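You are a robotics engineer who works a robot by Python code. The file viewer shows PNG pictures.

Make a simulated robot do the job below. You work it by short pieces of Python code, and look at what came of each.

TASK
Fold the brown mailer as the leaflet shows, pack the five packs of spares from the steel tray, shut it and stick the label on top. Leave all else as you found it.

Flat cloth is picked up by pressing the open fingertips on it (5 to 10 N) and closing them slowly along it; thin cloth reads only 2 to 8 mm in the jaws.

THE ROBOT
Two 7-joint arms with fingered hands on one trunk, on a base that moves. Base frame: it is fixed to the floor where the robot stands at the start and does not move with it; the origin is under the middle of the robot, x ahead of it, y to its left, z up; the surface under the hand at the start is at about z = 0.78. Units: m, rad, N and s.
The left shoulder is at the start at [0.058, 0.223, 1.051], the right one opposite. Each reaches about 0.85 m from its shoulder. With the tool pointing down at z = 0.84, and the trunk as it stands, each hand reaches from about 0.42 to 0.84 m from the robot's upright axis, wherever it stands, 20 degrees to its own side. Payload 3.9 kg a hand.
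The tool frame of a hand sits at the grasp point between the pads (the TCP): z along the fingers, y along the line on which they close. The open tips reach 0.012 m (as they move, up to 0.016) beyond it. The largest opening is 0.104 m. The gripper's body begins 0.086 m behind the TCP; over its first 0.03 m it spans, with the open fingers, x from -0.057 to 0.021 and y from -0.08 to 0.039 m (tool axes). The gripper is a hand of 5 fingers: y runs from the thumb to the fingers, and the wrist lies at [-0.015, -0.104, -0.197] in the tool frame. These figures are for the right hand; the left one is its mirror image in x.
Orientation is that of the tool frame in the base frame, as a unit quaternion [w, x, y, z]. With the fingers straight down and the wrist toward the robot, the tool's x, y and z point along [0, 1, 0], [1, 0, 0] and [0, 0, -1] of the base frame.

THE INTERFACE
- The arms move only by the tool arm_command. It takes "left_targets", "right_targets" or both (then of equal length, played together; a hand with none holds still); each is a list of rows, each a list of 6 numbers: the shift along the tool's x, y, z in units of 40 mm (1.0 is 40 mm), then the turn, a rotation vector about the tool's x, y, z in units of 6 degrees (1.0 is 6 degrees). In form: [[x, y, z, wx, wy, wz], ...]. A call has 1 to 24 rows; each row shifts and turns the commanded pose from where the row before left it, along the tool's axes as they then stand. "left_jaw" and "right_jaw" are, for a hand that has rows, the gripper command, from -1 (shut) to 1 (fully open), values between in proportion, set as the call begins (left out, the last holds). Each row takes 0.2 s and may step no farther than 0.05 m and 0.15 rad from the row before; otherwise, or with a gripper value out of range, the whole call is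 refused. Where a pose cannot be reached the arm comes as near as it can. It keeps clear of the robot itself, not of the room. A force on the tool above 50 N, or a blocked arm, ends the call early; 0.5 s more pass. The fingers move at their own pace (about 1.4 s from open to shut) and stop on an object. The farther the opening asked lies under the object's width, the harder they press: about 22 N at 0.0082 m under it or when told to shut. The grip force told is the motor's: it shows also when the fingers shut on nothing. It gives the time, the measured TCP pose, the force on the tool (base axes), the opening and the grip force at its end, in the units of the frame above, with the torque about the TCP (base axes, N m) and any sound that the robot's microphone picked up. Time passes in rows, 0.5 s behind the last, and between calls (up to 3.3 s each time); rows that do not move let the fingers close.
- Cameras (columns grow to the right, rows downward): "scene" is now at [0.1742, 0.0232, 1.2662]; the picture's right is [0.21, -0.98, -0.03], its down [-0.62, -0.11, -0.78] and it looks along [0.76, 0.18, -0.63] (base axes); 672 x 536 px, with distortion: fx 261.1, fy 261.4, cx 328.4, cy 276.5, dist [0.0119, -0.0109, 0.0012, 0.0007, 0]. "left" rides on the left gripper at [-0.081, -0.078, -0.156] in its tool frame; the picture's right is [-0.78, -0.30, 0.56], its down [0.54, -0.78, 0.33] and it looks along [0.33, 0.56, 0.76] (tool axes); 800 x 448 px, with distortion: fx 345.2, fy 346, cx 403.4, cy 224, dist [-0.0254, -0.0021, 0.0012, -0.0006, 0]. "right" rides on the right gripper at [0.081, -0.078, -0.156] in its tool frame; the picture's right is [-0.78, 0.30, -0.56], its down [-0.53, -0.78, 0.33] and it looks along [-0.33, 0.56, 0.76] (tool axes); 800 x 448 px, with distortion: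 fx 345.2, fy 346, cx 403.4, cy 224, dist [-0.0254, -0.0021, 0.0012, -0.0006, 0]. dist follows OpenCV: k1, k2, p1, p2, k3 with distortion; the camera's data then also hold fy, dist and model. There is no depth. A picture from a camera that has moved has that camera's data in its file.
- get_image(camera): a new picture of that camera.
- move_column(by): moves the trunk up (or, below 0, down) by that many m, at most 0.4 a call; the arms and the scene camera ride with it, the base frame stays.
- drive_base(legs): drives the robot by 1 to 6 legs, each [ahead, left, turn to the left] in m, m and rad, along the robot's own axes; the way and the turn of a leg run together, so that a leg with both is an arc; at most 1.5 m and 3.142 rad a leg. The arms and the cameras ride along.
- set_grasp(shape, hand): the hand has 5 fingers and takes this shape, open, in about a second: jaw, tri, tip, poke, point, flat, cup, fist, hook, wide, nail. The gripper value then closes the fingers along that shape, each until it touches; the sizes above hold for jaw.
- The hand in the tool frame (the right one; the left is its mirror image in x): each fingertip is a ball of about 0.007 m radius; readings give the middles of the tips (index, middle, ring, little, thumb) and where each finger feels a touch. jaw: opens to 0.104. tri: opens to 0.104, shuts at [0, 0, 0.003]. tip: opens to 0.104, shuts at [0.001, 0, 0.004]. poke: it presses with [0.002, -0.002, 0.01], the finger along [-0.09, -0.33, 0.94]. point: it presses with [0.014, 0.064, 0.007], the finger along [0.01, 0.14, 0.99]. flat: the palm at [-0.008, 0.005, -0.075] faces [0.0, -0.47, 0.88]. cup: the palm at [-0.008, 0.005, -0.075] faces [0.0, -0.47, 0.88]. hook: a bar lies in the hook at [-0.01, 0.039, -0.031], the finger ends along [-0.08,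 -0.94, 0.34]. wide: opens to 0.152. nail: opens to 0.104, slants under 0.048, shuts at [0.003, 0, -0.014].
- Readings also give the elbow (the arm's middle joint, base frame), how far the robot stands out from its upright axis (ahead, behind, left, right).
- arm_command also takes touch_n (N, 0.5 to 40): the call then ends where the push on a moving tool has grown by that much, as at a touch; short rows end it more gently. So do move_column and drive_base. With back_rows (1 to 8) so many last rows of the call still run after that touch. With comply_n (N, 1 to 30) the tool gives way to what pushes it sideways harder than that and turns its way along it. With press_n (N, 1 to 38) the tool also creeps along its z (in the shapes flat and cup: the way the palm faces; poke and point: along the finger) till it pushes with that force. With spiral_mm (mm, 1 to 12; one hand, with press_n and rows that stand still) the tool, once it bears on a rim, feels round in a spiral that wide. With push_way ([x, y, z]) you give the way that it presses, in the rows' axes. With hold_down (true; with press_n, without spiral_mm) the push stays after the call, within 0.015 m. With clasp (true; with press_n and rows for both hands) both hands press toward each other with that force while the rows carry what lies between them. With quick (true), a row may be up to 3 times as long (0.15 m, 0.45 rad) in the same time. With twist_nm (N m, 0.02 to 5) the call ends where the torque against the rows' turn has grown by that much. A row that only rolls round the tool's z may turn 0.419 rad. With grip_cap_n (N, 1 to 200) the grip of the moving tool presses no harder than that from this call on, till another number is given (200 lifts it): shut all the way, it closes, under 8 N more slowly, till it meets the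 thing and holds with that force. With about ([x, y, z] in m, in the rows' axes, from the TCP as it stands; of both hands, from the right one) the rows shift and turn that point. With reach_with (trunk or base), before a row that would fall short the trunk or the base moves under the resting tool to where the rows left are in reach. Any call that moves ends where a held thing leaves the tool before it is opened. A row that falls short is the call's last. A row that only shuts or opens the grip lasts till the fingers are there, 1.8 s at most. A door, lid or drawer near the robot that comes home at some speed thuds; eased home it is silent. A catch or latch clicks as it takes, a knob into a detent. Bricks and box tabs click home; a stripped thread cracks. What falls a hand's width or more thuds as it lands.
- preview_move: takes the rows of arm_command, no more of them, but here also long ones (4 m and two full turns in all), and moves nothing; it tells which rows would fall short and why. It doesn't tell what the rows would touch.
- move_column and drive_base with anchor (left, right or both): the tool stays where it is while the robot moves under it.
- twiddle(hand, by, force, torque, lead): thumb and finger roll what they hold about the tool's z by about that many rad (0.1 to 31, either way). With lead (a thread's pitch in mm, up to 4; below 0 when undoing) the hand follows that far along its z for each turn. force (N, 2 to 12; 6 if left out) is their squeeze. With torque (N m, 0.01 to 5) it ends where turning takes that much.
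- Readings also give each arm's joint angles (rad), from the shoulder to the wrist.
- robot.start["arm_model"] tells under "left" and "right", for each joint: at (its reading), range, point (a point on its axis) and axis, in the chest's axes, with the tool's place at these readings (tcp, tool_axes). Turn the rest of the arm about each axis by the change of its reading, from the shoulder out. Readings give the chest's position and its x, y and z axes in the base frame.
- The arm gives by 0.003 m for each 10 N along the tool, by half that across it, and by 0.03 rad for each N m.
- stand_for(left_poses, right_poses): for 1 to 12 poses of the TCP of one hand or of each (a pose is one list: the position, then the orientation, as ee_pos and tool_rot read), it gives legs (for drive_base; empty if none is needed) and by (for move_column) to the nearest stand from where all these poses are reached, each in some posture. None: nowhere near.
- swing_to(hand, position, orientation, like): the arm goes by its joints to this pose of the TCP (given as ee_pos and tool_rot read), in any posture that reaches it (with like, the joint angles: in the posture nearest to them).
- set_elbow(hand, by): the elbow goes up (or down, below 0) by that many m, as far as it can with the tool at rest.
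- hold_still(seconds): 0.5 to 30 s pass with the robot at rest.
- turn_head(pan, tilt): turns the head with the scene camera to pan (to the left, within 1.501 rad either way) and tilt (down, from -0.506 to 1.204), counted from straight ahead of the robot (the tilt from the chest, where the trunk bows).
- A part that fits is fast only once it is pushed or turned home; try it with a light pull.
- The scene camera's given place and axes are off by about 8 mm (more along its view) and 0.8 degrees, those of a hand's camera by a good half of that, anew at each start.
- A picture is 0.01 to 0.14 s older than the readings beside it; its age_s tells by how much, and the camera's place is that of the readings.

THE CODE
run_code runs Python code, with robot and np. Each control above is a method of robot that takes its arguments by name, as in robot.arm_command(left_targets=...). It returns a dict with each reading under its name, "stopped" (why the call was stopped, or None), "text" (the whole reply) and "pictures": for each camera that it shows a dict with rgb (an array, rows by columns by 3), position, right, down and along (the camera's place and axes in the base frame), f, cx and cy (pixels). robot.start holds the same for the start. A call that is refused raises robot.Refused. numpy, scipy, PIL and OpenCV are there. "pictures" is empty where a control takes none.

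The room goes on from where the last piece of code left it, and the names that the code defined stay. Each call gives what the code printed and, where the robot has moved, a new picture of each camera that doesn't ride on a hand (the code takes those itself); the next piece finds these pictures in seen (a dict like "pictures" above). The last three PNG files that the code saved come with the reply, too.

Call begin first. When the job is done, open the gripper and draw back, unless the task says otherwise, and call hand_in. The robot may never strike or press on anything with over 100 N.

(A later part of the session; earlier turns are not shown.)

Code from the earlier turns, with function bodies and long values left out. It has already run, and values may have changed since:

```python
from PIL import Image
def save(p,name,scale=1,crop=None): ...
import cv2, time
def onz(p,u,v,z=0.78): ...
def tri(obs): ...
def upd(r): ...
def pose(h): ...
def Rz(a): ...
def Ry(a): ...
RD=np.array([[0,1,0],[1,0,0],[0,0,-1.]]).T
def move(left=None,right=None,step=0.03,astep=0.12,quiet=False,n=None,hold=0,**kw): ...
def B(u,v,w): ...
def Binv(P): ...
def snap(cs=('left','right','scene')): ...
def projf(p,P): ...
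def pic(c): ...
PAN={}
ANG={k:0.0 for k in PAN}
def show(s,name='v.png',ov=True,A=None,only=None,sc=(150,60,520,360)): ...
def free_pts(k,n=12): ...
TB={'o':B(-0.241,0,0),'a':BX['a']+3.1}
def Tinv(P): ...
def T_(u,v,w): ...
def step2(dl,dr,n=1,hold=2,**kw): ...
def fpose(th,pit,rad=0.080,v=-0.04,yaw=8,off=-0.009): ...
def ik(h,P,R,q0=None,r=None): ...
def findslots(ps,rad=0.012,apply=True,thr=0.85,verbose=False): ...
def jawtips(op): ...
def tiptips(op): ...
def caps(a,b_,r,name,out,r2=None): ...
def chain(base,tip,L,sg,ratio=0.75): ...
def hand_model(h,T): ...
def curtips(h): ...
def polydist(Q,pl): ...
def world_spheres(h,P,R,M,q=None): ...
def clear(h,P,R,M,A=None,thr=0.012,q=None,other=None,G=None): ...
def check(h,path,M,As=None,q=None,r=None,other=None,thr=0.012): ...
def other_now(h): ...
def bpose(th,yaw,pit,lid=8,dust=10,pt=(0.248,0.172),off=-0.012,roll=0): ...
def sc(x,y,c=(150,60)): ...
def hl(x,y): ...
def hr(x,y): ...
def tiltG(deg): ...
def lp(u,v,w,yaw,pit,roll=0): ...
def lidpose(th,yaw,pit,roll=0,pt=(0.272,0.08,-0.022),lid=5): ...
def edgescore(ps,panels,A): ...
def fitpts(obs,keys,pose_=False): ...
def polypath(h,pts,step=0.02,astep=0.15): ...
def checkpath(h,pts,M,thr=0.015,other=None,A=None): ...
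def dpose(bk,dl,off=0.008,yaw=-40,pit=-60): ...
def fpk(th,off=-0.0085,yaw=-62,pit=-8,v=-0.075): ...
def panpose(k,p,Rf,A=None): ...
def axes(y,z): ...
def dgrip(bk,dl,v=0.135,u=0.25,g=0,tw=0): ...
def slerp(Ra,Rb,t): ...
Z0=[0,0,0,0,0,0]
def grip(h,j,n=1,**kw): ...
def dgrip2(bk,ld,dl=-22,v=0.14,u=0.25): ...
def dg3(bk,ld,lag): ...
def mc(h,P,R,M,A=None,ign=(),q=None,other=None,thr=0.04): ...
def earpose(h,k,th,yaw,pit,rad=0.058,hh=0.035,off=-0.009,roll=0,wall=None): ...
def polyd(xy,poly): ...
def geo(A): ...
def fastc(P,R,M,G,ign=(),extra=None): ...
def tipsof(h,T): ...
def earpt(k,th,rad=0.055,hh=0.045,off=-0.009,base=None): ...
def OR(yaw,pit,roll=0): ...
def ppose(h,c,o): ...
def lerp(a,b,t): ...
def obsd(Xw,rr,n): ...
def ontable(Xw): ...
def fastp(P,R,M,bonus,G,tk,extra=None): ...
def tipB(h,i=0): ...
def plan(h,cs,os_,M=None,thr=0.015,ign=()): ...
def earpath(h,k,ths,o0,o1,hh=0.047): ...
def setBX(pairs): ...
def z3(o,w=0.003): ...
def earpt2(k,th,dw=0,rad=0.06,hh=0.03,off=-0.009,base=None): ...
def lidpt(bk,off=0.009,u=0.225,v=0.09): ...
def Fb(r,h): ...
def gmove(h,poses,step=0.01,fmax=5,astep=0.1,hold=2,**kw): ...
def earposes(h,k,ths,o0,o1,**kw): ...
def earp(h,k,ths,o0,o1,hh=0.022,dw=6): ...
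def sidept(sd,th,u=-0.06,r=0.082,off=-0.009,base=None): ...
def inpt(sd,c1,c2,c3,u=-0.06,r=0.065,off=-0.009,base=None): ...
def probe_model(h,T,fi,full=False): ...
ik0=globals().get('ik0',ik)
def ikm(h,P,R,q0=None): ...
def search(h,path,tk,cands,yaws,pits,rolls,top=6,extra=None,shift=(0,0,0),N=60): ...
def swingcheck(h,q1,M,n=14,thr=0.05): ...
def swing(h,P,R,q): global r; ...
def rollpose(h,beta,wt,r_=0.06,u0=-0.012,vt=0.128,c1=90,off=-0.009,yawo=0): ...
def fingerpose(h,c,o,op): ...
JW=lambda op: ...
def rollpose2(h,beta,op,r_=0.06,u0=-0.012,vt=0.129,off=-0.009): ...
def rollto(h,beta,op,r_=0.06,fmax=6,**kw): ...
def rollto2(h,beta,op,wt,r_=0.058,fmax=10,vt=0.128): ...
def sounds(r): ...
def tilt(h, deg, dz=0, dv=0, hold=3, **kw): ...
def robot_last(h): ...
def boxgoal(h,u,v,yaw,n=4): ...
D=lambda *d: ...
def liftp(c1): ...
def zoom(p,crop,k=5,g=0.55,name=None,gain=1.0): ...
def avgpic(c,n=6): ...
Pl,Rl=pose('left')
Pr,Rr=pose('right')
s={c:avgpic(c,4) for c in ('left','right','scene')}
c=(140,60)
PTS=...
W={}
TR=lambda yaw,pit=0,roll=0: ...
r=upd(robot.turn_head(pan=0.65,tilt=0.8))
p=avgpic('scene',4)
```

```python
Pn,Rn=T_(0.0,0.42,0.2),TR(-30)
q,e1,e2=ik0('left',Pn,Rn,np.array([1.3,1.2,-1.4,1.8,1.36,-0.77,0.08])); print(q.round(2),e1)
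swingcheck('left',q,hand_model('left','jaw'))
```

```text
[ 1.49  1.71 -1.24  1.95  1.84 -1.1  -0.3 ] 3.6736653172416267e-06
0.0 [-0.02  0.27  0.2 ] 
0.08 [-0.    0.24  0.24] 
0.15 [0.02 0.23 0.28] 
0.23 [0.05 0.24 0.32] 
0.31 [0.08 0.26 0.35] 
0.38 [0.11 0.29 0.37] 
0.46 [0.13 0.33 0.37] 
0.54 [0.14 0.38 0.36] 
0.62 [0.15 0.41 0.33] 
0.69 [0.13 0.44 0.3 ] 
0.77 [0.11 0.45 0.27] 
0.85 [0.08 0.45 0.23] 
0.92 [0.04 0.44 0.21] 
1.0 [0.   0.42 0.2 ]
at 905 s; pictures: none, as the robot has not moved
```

```python
r=swing('left',Pn,Rn,q)
r=upd(robot.drive_base(legs=[[0,0.17,0]])); print(r['stopped'],r['robot x, y, heading'],Tinv([*r['robot x, y, heading'][:2],0]))
r=upd(robot.turn_head(pan=0.2,tilt=0.9))
print(Tinv(pose('left')[0]),Tinv(pose('right')[0]))
# camera view of the tray from the left hand
Rv=TR(-40,0); dv=Rv@np.array([0.33,0.56,0.76]); print(Rz(-TB['a'])@dv)
s=snap(); show(s,'v.png',sc=(130,60,500,360))
```

```text
None [ 1.79  1.7  -1.54  1.96  1.8  -1.12 -0.29]
None [-0.0385, 0.4877, -0.169] [-0.38764504  0.15944238 -0.78      ]
[-0.00218899  0.5880451   0.2005    ] [-0.08330843 -0.16244864  0.2045    ]
[ 0.6411048 -0.1071664 -0.76     ]
at 913 s; pictures: scene, s_v.png, v.png
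```

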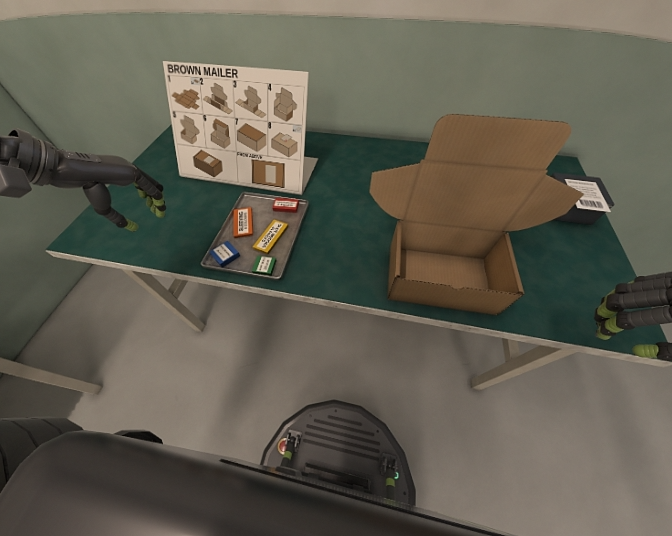

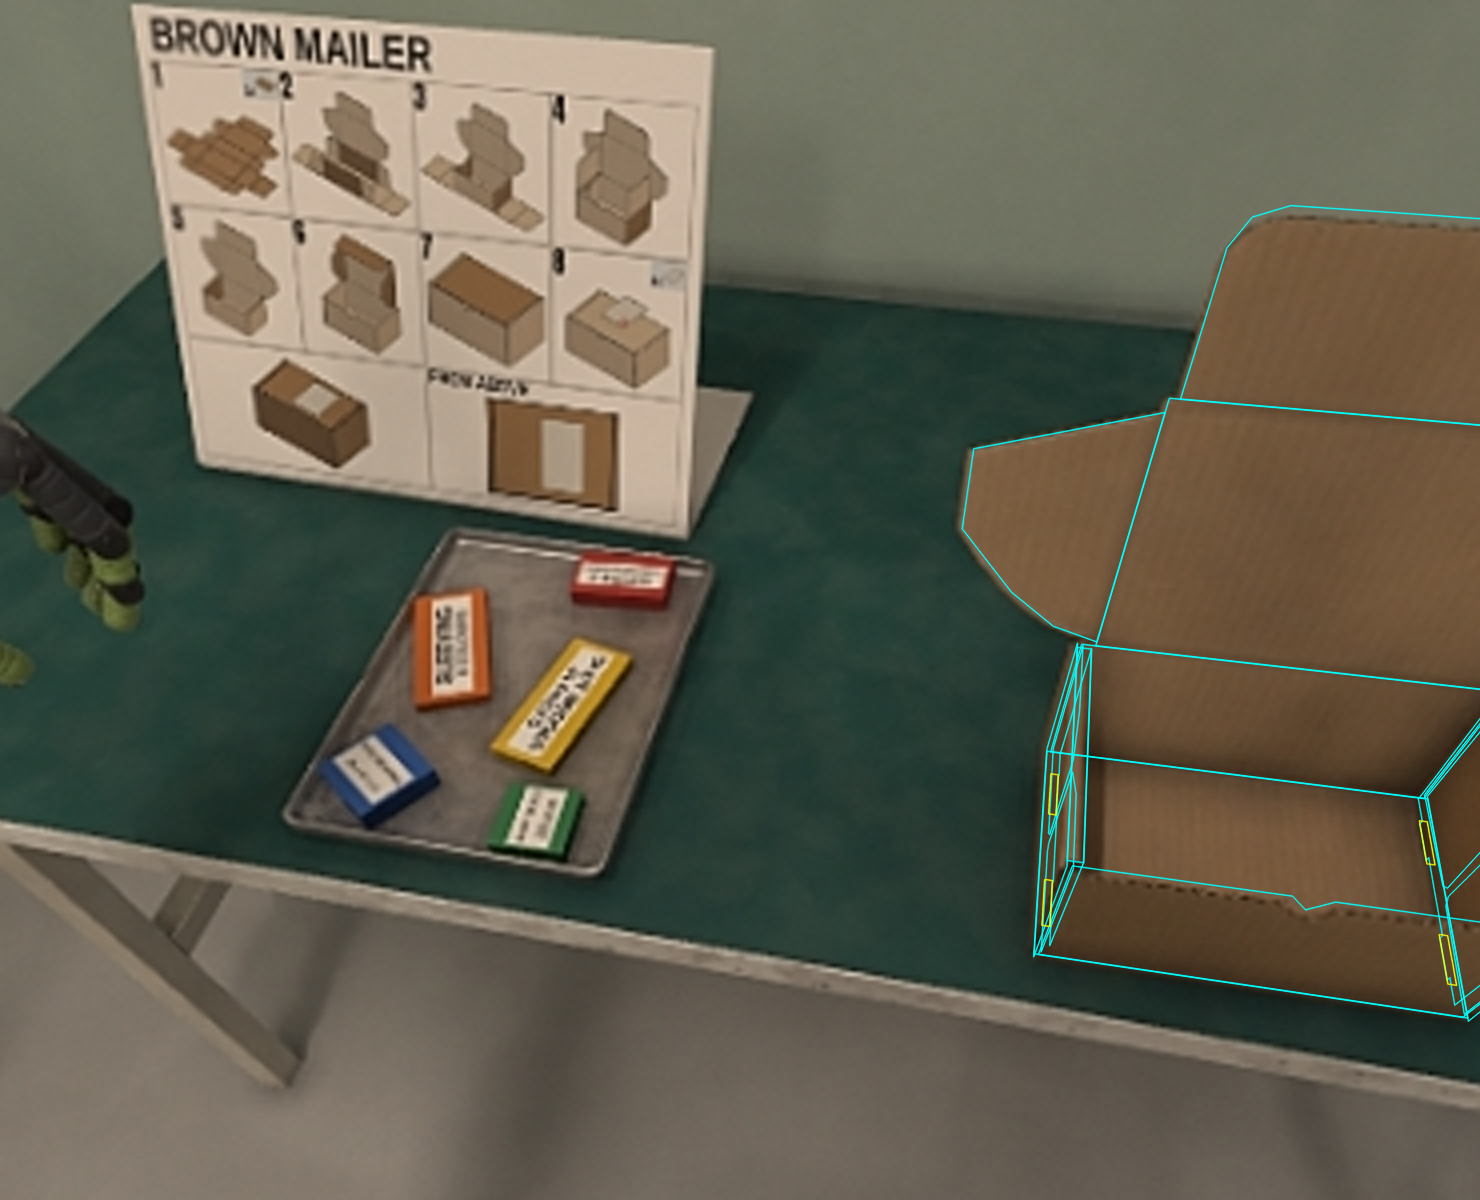

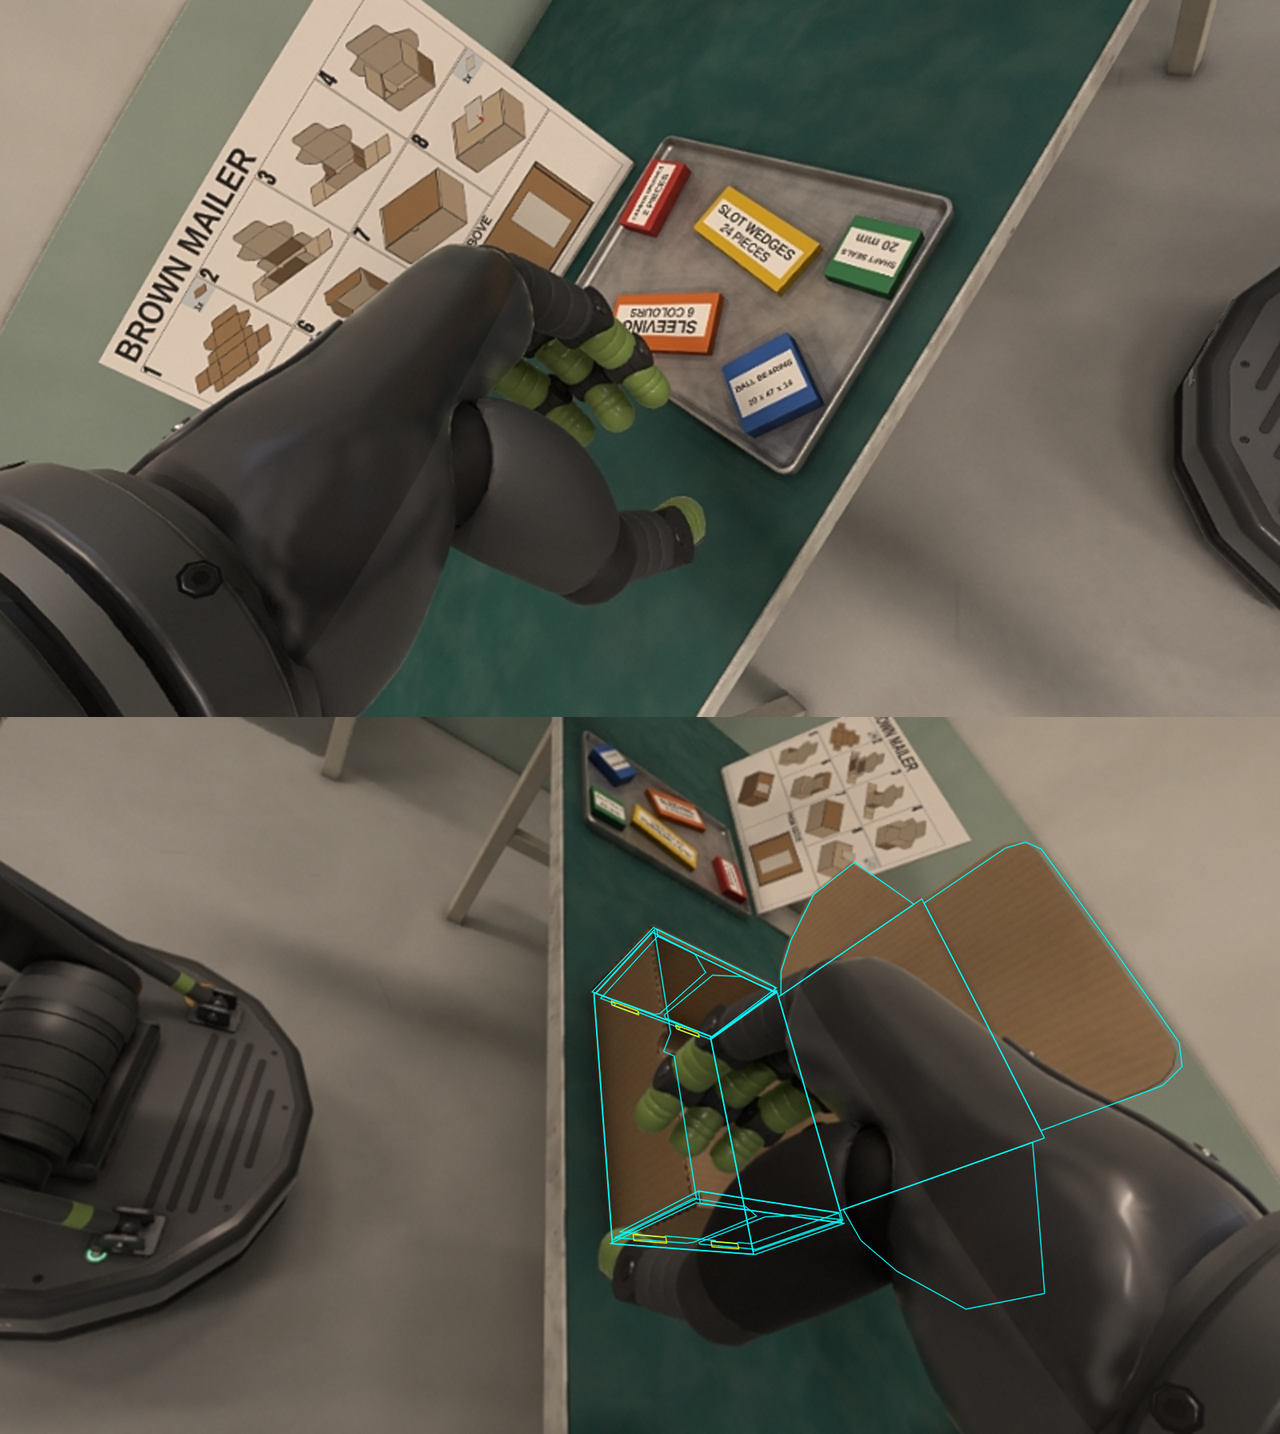

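```python
V=[s['left'],s['scene']]
for P,R in ((T_(0.09,0.61,0.13),TR(-35)),(T_(0.03,0.53,0.11),TR(10,0))):
    print(clear('left',P,R,hand_model('left','jaw'),thr=0.03))
    r=move(left=[(P,R)],step=0.035,hold=2,quiet=True); V.append(snap(('left',))['left'])
im=np.vstack([cv2.resize(p['rgb'],None,fx=1.6,fy=1.6,interpolation=cv2.INTER_CUBIC) for p in V[2:]]); Image.fromarray(im).save('a.png')
```

```text
at 917 s; pictures: scene, a.png
```

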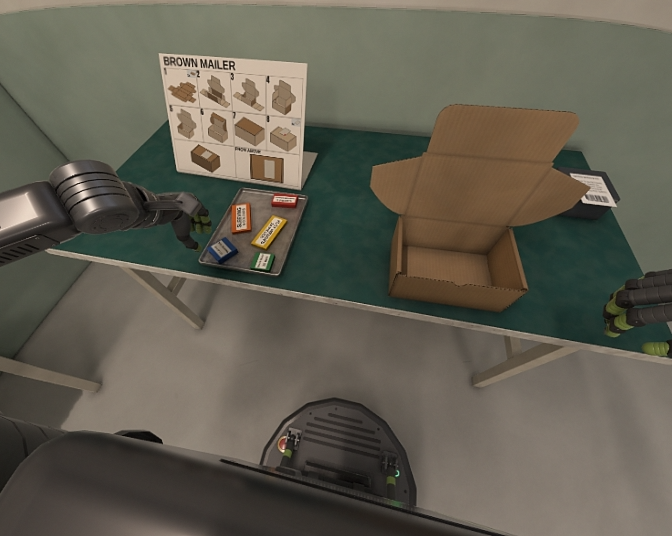

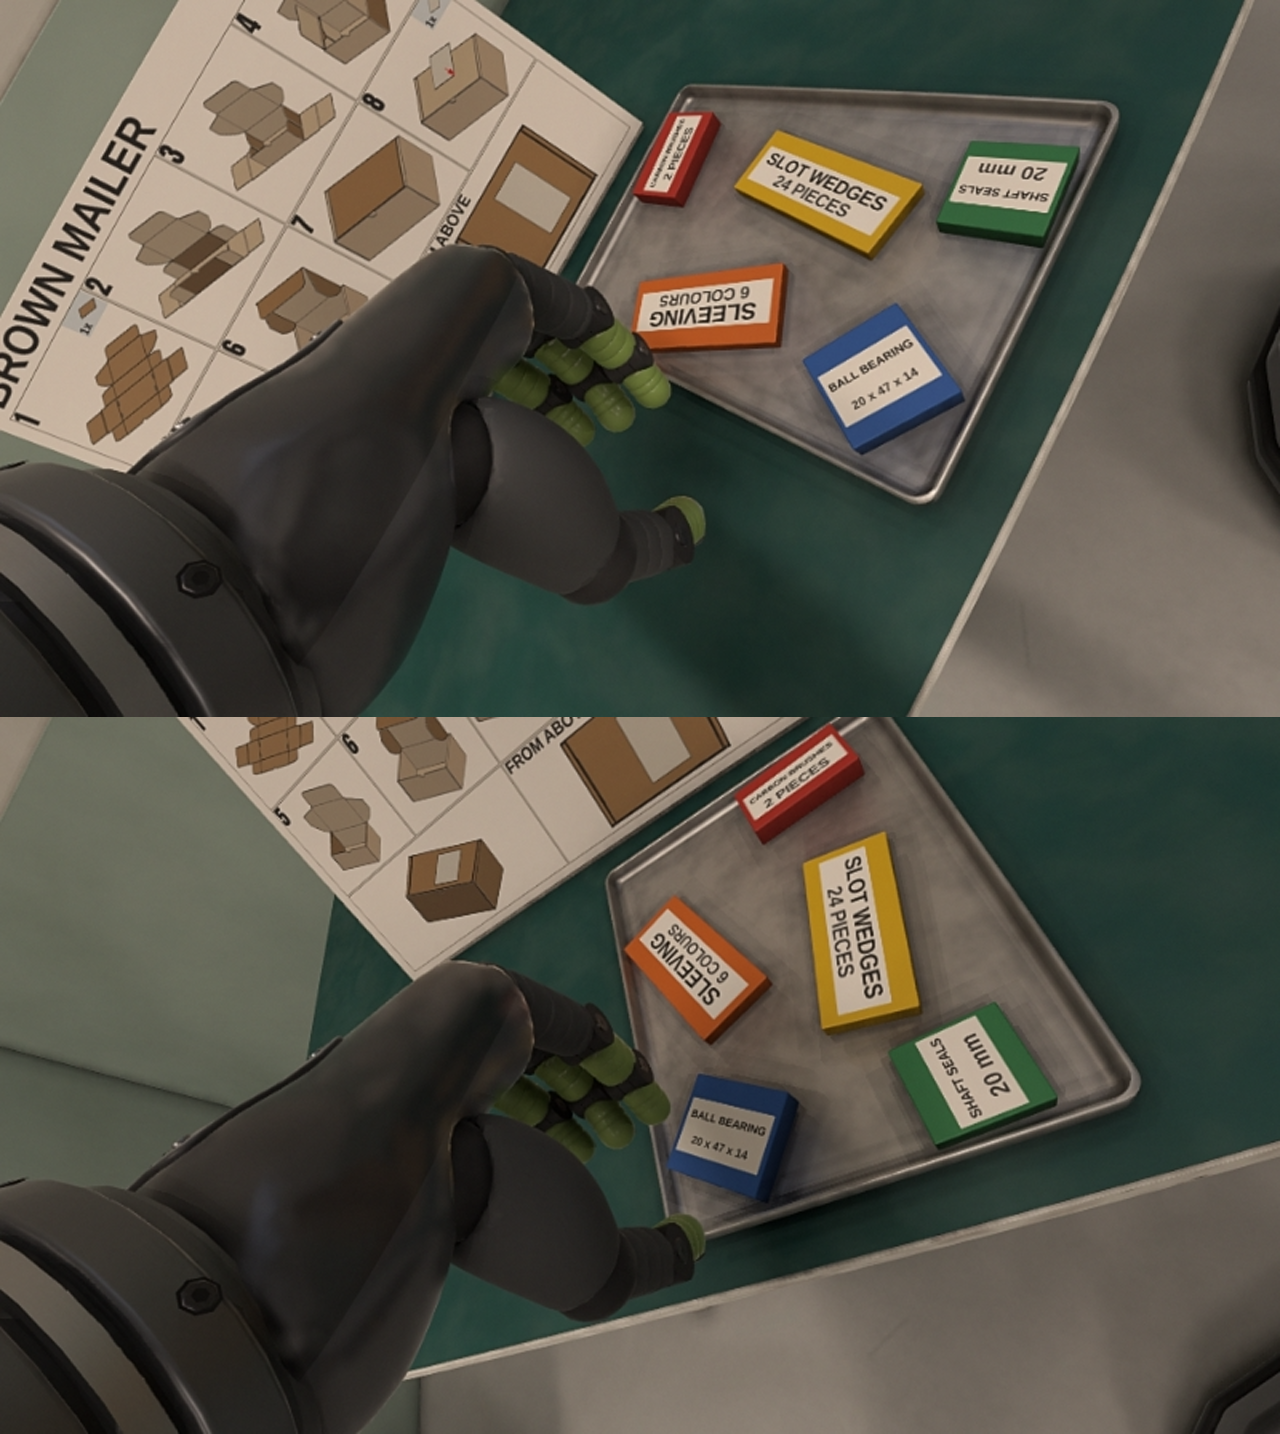

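```python
from scipy.optimize import least_squares
HSV={'red':((172,180),(0,4),130,50),'orange':((6,15),None,170,70),'yellow':((18,28),None,170,60),'green':((55,76),None,110,25),'blue':((100,120),None,110,20)}
def pmask(p,k):
    h=cv2.cvtColor(p['rgb'],cv2.COLOR_RGB2HSV); a,b,smin,vmin=HSV[k]
    m=(h[...,0]>=a[0])&(h[...,0]<=a[1])
    if b: m|=(h[...,0]>=b[0])&(h[...,0]<=b[1])
    return (m&(h[...,1]>=smin)&(h[...,2]>=vmin)).astype('u1')
def cub(x,w0=0.003,F=None):
    u,v,a,L,Wd,H=x; F=F or T_
    return np.array([F(*(np.array([u,v,w0])+Rz(a)@np.array([i*L/2,j*Wd/2,k*H]))) for k in (0,1) for i,j in((1,1),(1,-1),(-1,-1),(-1,1))])
ANGS=np.radians(np.arange(0,360,7.5)); DIRS=np.c_[np.cos(ANGS),np.sin(ANGS)]
def support(p,k,x,w0=0.003,F=None,pad=14):
    uv,ok=projf(p,cub(x,w0,F)); roi=np.zeros(p['rgb'].shape[:2],'u1'); cv2.fillConvexPoly(roi,cv2.convexHull(uv.astype('i4')),1)
    roi=cv2.dilate(roi,np.ones((2*pad+1,2*pad+1),'u1')); m=pmask(p,k)*roi
    m=cv2.morphologyEx(m,cv2.MORPH_OPEN,np.ones((2,2),'u1'),anchor=(0,0)) if False else m
    n,lab,st,_=cv2.connectedComponentsWithStats(m); 
    if n<2: return None
    keep=np.where(st[1:,4]>=0.08*st[1:,4].max())[0]+1; ys,xs=np.where(np.isin(lab,keep))
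    return (np.c_[xs,ys]@DIRS.T).max(0)+0.4
def fitpack(k,x0,views,w0=0.003,F=None,fix=False):
    S=[support(p,k,x0,w0,F) for p in views]
    full=lambda x: np.r_[x,x0[3:]] if fix else x
    def f(x): return np.concatenate([(projf(p,cub(full(x),w0,F))[0]@DIRS.T).max(0)-s_ for p,s_ in zip(views,S) if s_ is not None])
    xs=np.array([.001,.001,1,.001,.001,.001])
    so=least_squares(f,np.array(x0[:3] if fix else x0,float),loss='soft_l1',x_scale=xs[:3] if fix else xs); print(k,full(so.x).round(4),'rms',np.sqrt(np.mean(so.fun**2)).round(2)); return full(so.x)
def drawp(p,PK,k=1.6,F=None,W0=None):
    im=cv2.resize(p['rgb'],None,fx=k,fy=k,interpolation=cv2.INTER_CUBIC)
    for n,x in PK.items():
        uv=((projf(p,cub(x,(W0 or {}).get(n,0.003),F))[0]+.5)*k-.5)
        for i,j in [(0,1),(1,2),(2,3),(3,0),(4,5),(5,6),(6,7),(7,4),(0,4),(1,5),(2,6),(3,7)]: cv2.line(im,tuple((uv[i]*8).astype(int)),tuple((uv[j]*8).astype(int)),(0,255,255),1,cv2.LINE_AA,3)
    return im
g=lambda x,y: Tinv(onz(V[2],x/1.6,y/1.6,z=0.8))[:2]
PK={'red':[*g(672,155),100,.07,.035,.02],'orange':[*g(708,305),20,.09,.045,.014],'yellow':[*g(828,190),-15,.11,.04,.012],'green':[*g(1008,185),0,.045,.045,.015],'blue':[*g(875,372),-30,.052,.052,.018]}
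for it in range(2):
    for k in PK: PK[k]=fitpack(k,PK[k],[V[0],V[2],V[3]] if k!='orange' else [V[1],V[2],V[3]])
Image.fromarray(np.vstack([drawp(p,PK) for p in V[2:]])).save('a.png')
```

```text
red [2.77100e-01 4.34100e-01 9.47527e+01 6.95000e-02 4.04000e-02 1.28000e-02] rms 0.44
orange [1.85500e-01 5.32400e-01 2.29726e+01 8.96000e-02 4.66000e-02 1.85000e-02] rms 1.31
yellow [ 1.54800e-01  4.38800e-01 -1.26284e+01  1.06200e-01  4.52000e-02
  8.10000e-03] rms 0.68
green [0.0583 0.4235 3.0582 0.0457 0.0461 0.0092] rms 0.58
blue [ 7.17000e-02  5.35000e-01 -3.48403e+01  5.19000e-02  5.22000e-02
  1.63000e-02] rms 0.62
red [2.77100e-01 4.34100e-01 9.47527e+01 6.95000e-02 4.04000e-02 1.28000e-02] rms 0.44
orange [1.85500e-01 5.32400e-01 2.29726e+01 8.96000e-02 4.66000e-02 1.85000e-02] rms 1.31
yellow [ 1.54800e-01  4.38800e-01 -1.26284e+01  1.06200e-01  4.52000e-02
  8.10000e-03] rms 0.68
green [0.0583 0.4235 3.0582 0.0457 0.0461 0.0092] rms 0.58
blue [ 7.17000e-02  5.35000e-01 -3.48403e+01  5.19000e-02  5.22000e-02
  1.63000e-02] rms 0.62
at 917 s; pictures: a.png
```

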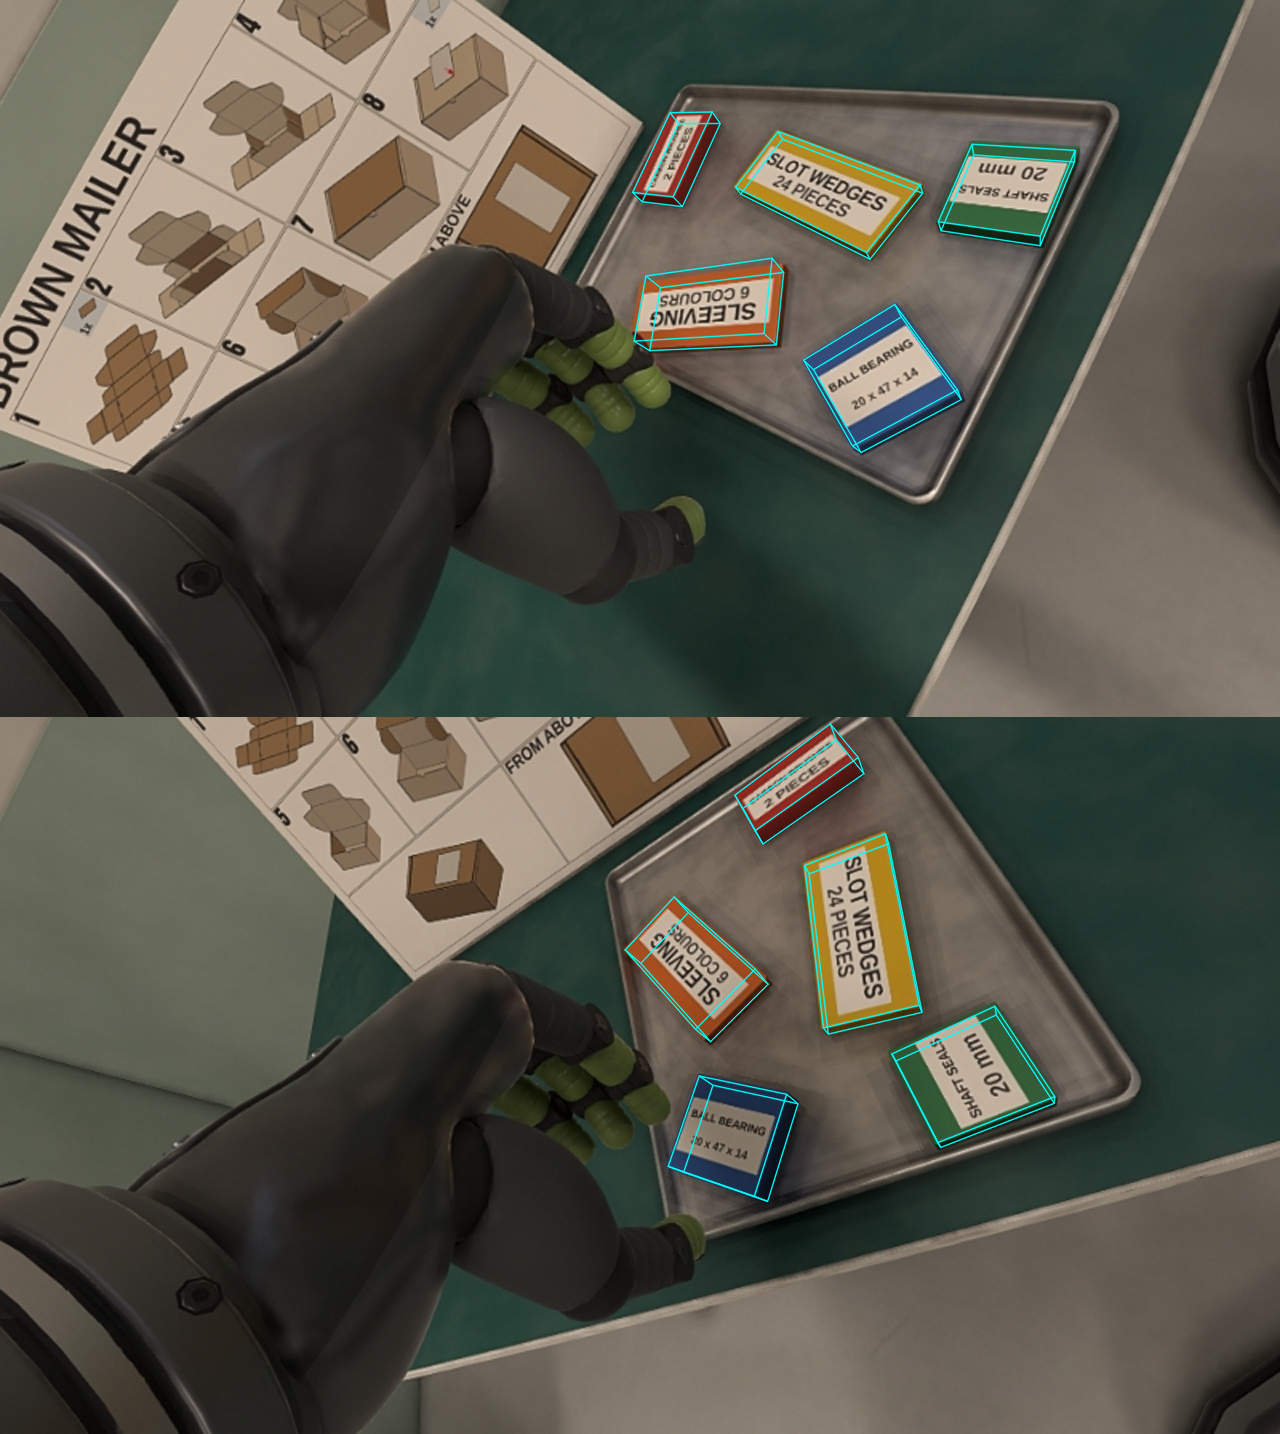

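```python
o16=lambda p,x,y:(p,(x+.5)/1.6-.5,(y+.5)/1.6-.5)
for nm,ob in (('BR',[o16(V[0],670,140),o16(V[2],685,90)]),('FR',[o16(V[0],947,202),o16(V[2],1110,106),o16(V[3],1133,1087-717)]),('FL',[o16(V[0],789,468),o16(V[2],922,498)])):
    X,e=tri(ob); print(nm,Tinv(X).round(4),np.round(e,4))
a=zoom(V[2],(380,50,480,140),7,0.7); b=zoom(V[3],(450,0,550,90),7,0.7); c_=zoom(V[0],(365,80,465,170),7,0.7); d=zoom(V[1],(255,180,315,234),7*100/60,0.7)[:630,:700]
Image.fromarray(np.vstack([np.hstack([a,b]),np.hstack([c_,d])])).save('a.png')
```

```text
BR [3.128e-01 3.699e-01 1.000e-04] [0.0015 0.0015]
FR [0.0305 0.3759 0.0141] [0.0002 0.0003 0.0004]
FL [0.032  0.5769 0.0028] [0.0012 0.0012]
at 917 s; pictures: a.png
```

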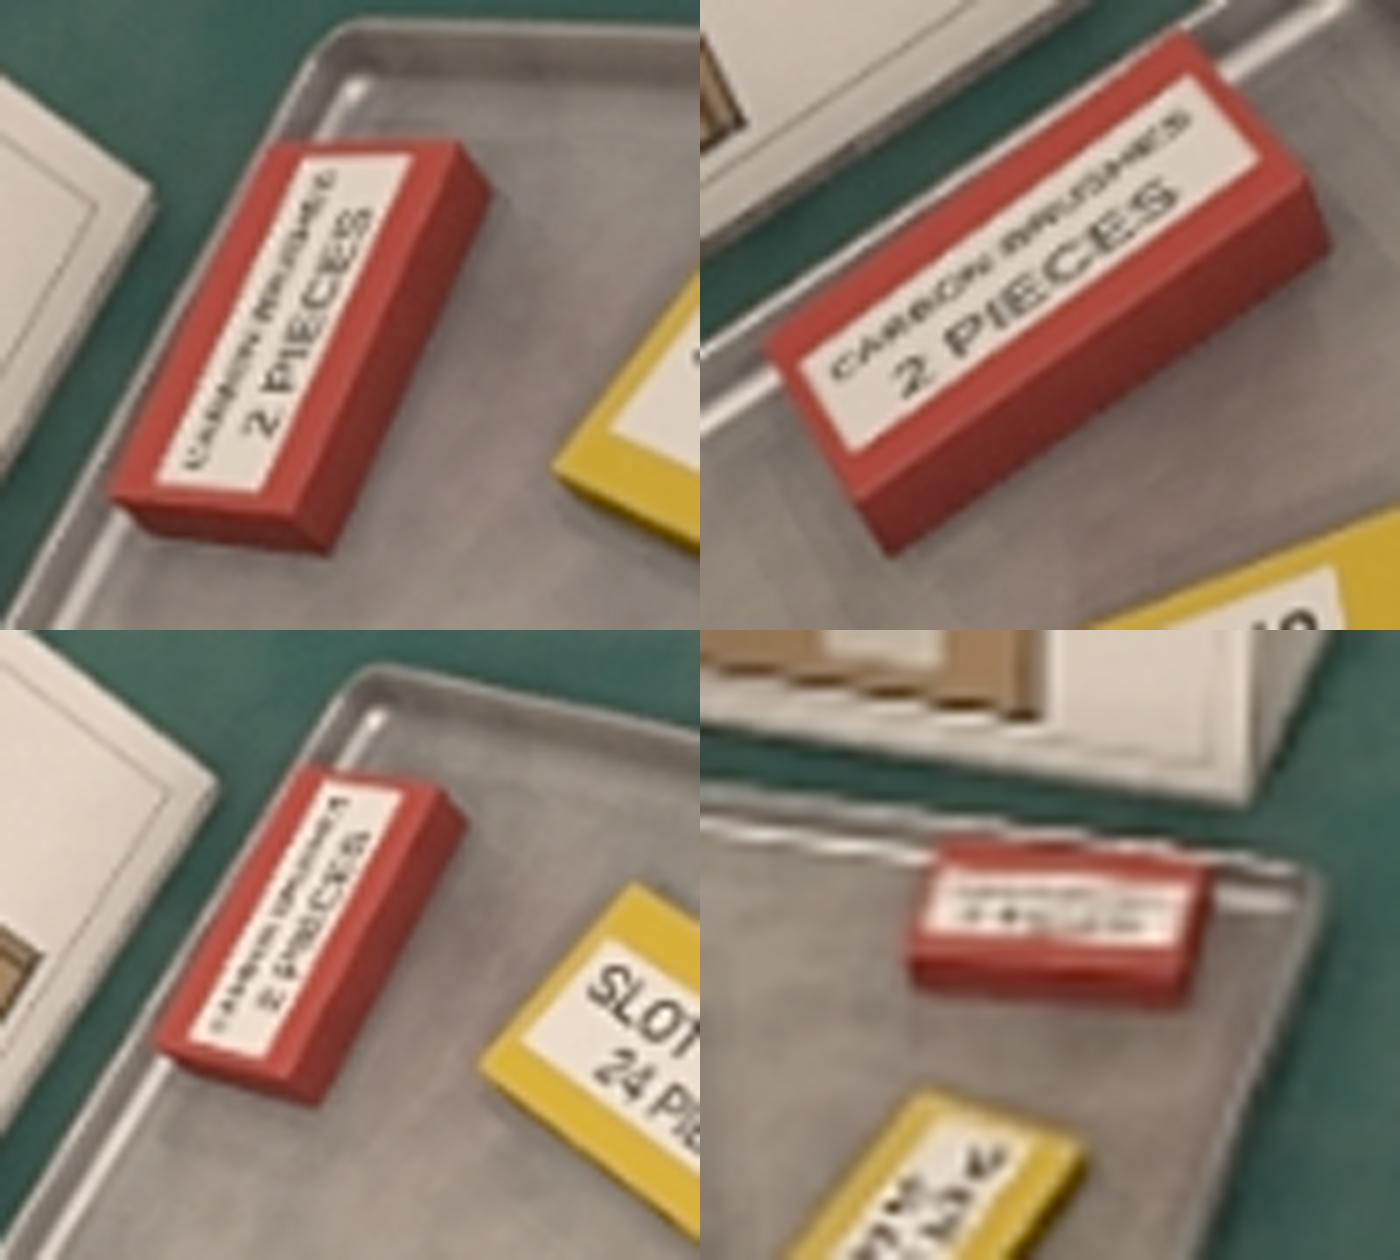

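```python
o7=lambda p,c,x,y:(p,c[0]+(x+.5)/7-.5,c[1]+(y+.5)/7-.5)
a_=[(270,143),(457,141),(300,510),(108,498),(495,188),(330,557)]
b_=[(480,30),(605,172),(157,497),(65,345),(633,245),(190,557)]
c_=[(303,135),(440,155),(290,445),(155,417),(470,192),(318,477)]
for i in range(6):
    X,e=tri([o7(V[2],(380,50),*a_[i]),o7(V[3],(450,0),*b_[i]),o7(V[0],(365,80),*c_[i])]); print(Tinv(X).round(4),np.round(e,4))
P,R=pose('left'); r=move(left=[(T_(0.10,0.46,0.11),TR(-30))],quiet=True)
r=upd(robot.set_grasp(shape='tri',hand='left')); print(np.round(r['left_fingertips'],4)); TRI1=np.array(r['left_fingertips'])
r=grip('left',JW(0.066),n=4); print(np.round(r['left_fingertips'],4),r['left_opening']); TRI66=np.array(r['left_fingertips'])
s=snap(); show(s,'v.png',sc=(130,60,500,360),ov=False)
```

```text
[0.2992 0.4014 0.0164] [0.0004 0.0003 0.0007]
[0.2598 0.3975 0.0157] [0.0004 0.0008 0.0008]
[0.2508 0.4662 0.0172] [0.0008 0.001  0.0006]
[0.2947 0.4706 0.0146] [0.0004 0.0004 0.0007]
[0.2591 0.3974 0.0032] [0.     0.0005 0.0005]
[0.2534 0.4667 0.0028] [0.0006 0.0004 0.0007]
[[-0.0091  0.0573  0.0028]
 [ 0.009   0.0581  0.0045]
 [ 0.0253 -0.007  -0.0526]
 [ 0.0358 -0.009  -0.0574]
 [-0.0003 -0.0592  0.0023]]
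l tcp [0.0053 0.4587 0.1116] idx [0.0346 0.4302 0.1079] thb [-0.0294  0.4806  0.1087] F [-0.1  0.  -0.1]  {'stops so far': '1, the hardest at 52 N'}
None None None
[[-0.0088  0.0399  0.0036]
 [ 0.0088  0.0403  0.0041]
 [ 0.0255 -0.0071 -0.0548]
 [ 0.0356 -0.0084 -0.0613]
 [ 0.0004 -0.041   0.003 ]] 0.0659
at 922 s; pictures: scene, s_v.png, v.png
```

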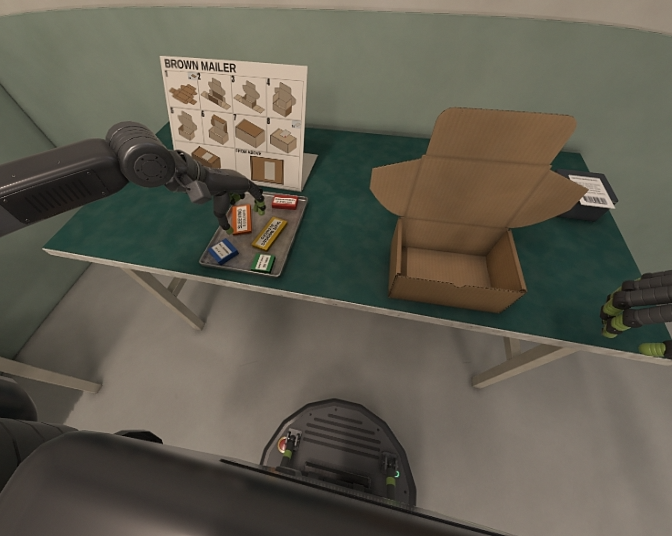

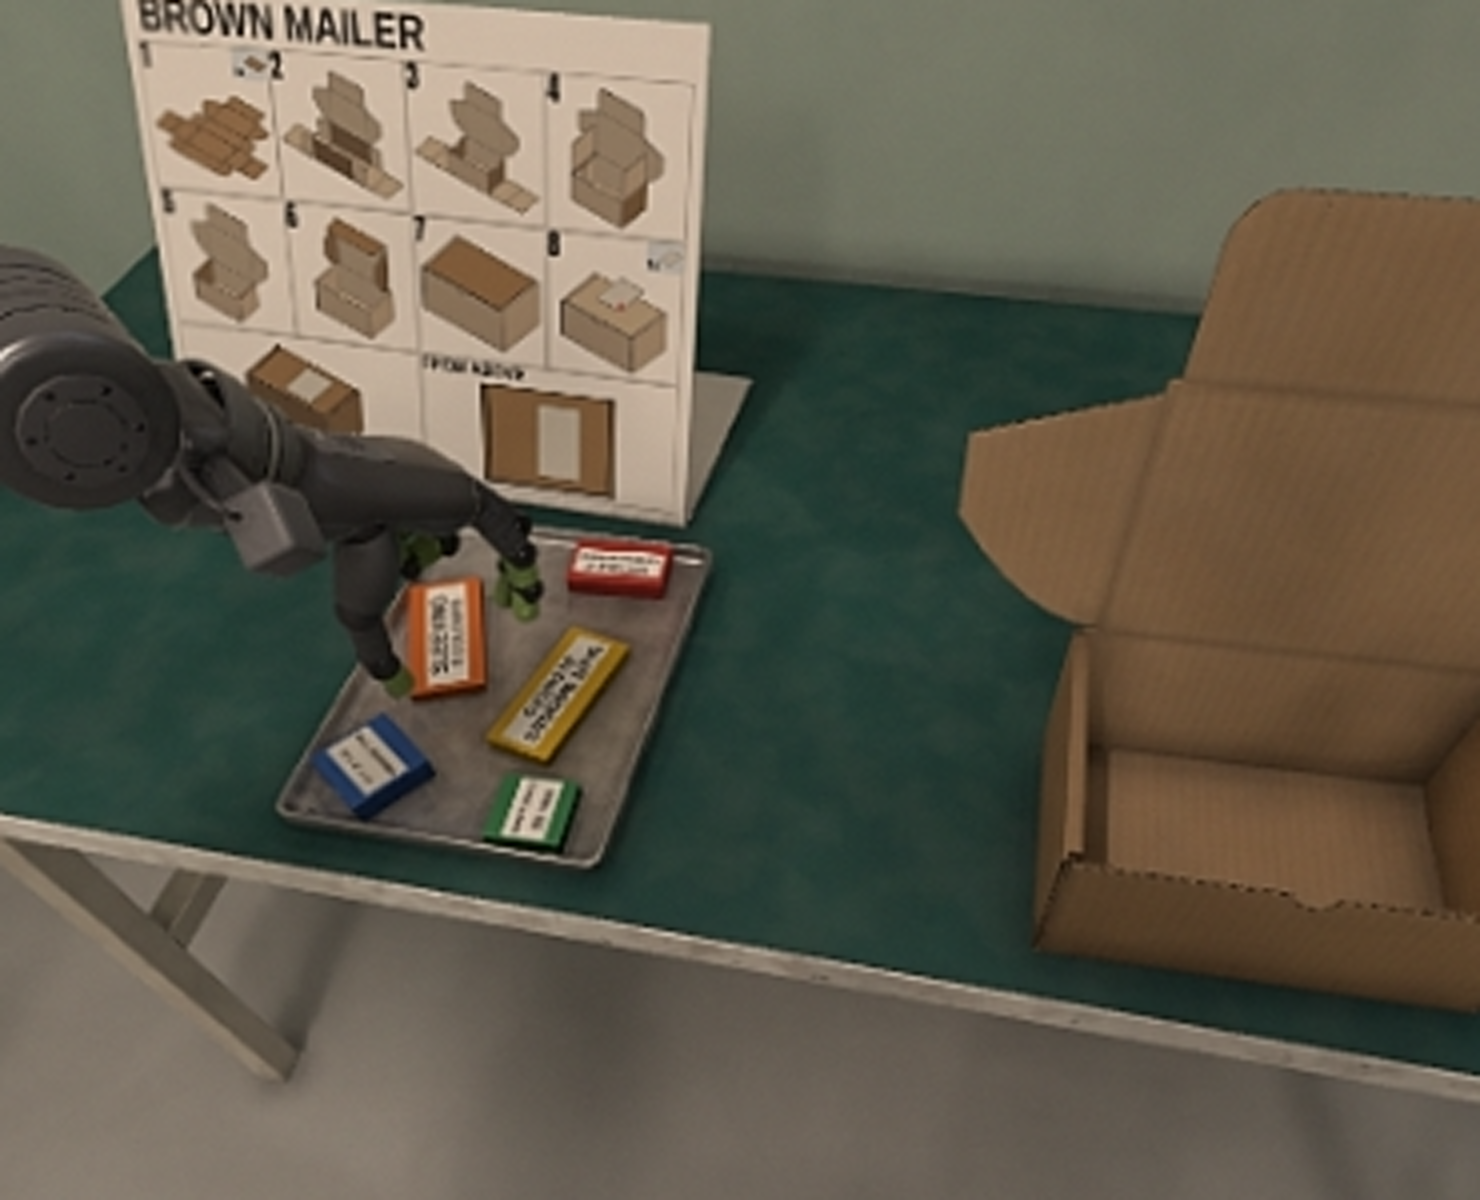

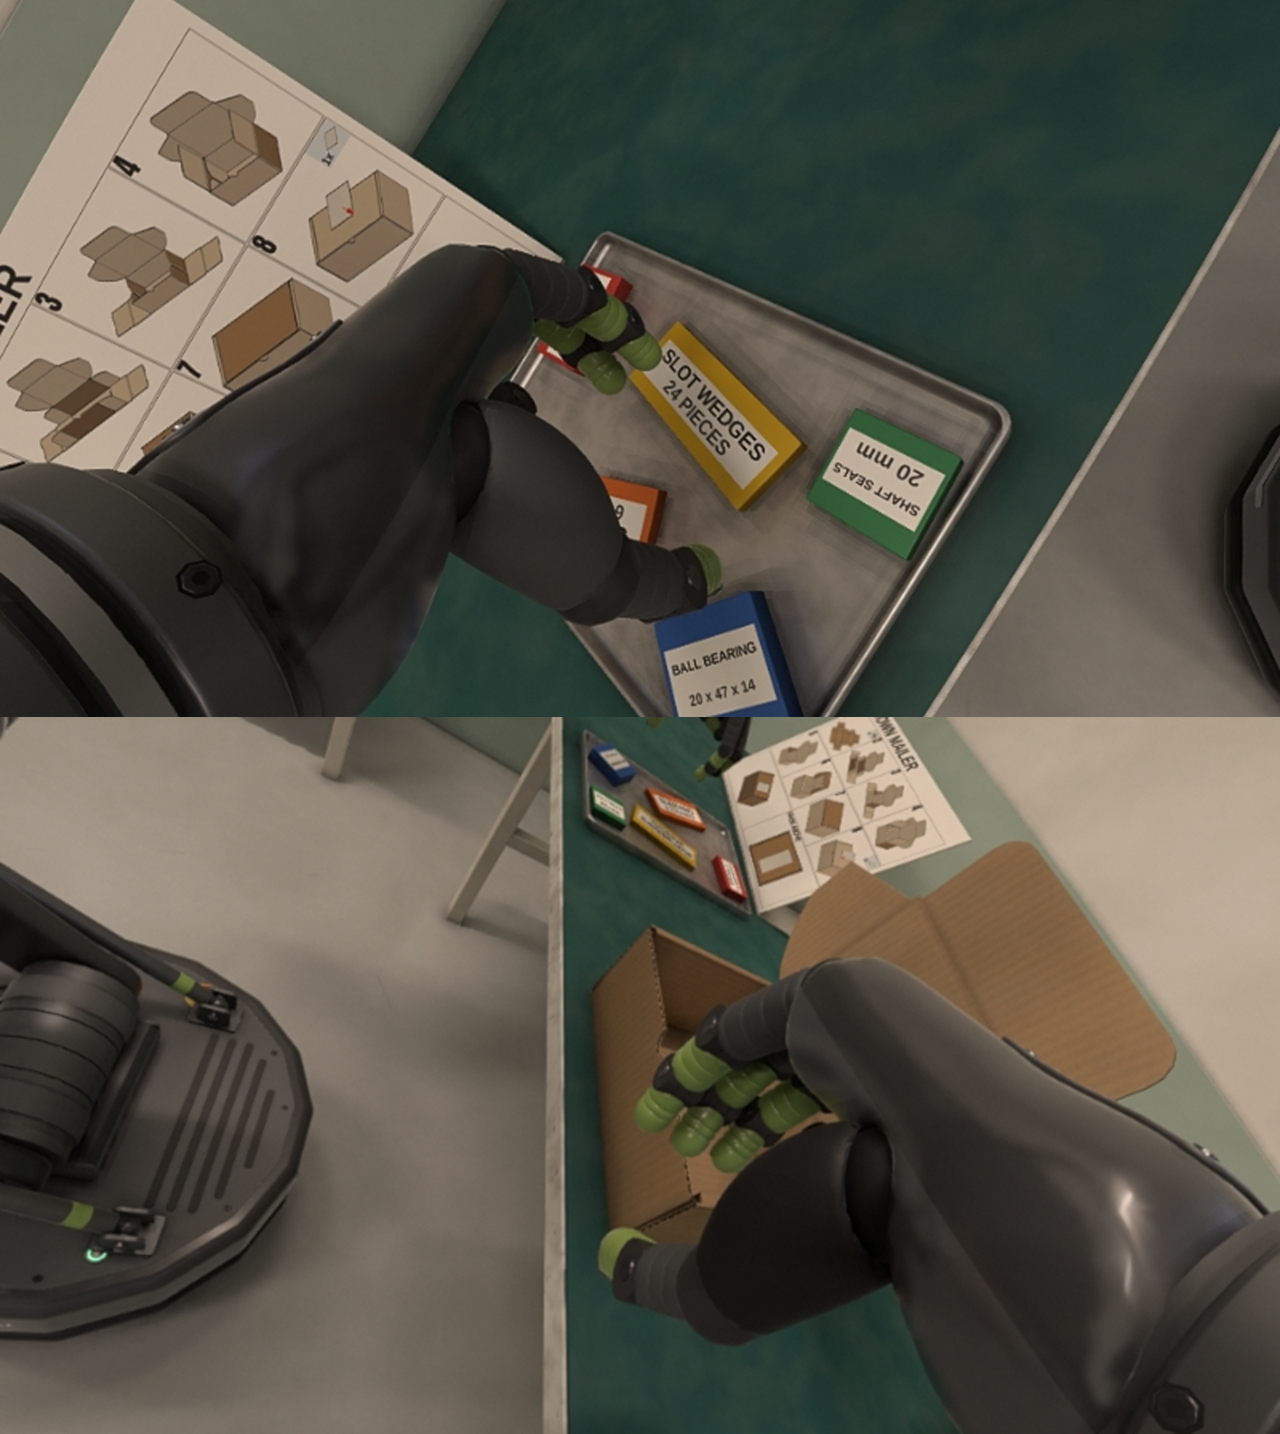

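```python
def orthoT(p,w,u0,u1,v0,v1,res=0.0004):
    us=np.arange(u1,u0,-res); vs=np.arange(v1,v0,-res); U,Vv=np.meshgrid(us,vs,indexing='ij')
    P=np.c_[U.ravel(),Vv.ravel(),np.full(U.size,w)]@Rz(TB['a']).T+TB['o']; uv,ok=projf(p,P)
    im=cv2.remap(p['rgb'],uv[:,0].reshape(U.shape).astype('f4'),uv[:,1].reshape(U.shape).astype('f4'),cv2.INTER_CUBIC)
    im=(255*(im/255.)**0.7).astype('u1')
    for u in np.arange(np.ceil(u0/0.02)*0.02,u1,0.02):
        y=int((u1-u)/res); cv2.line(im,(0,y),(12,y),(255,255,0),1); cv2.putText(im,'%.2f'%u,(14,y+4),0,0.4,(255,255,0),1)
    for v in np.arange(np.ceil(v0/0.02)*0.02,v1,0.02):
        x=int((v1-v)/res); cv2.line(im,(x,0),(x,12),(255,255,0),1); cv2.putText(im,'%.2f'%v,(x-14,26),0,0.4,(255,255,0),1)
    return im,(lambda u,v:(int((v1-v)/res),int((u1-u)/res)))
GR={'yellow':(-102.6,0.061,(0,0)),'orange':(-67,0.061,(-0.008,-0.002)),'blue':(-34.8,0.068,(0,0)),'green':(-87,0.062,(0,0)),'red':(-85.2,0.085,(-0.004,0))}
ims=[]
for p in (V[2],V[3]):
    im,px=orthoT(p,0.014,0.0,0.36,0.35,0.61)
    for k,(yw,op,off) in GR.items():
        c0_=T_(PK[k][0]+off[0],PK[k][1]+off[1],0); R=TR(yw)
        for t in ([-0.009,op/2+0.0073,0],[0.009,op/2+0.0073,0],[0,-op/2-0.008,0]):
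            x=Tinv(c0_+R@np.array(t)); cv2.circle(im,px(x[0],x[1]),int(0.0075/0.0004),(0,255,255),1,cv2.LINE_AA)
    ims.append(im)
Image.fromarray(np.hstack(ims)).save('a.png')
```

```text
at 922 s; pictures: a.png
```

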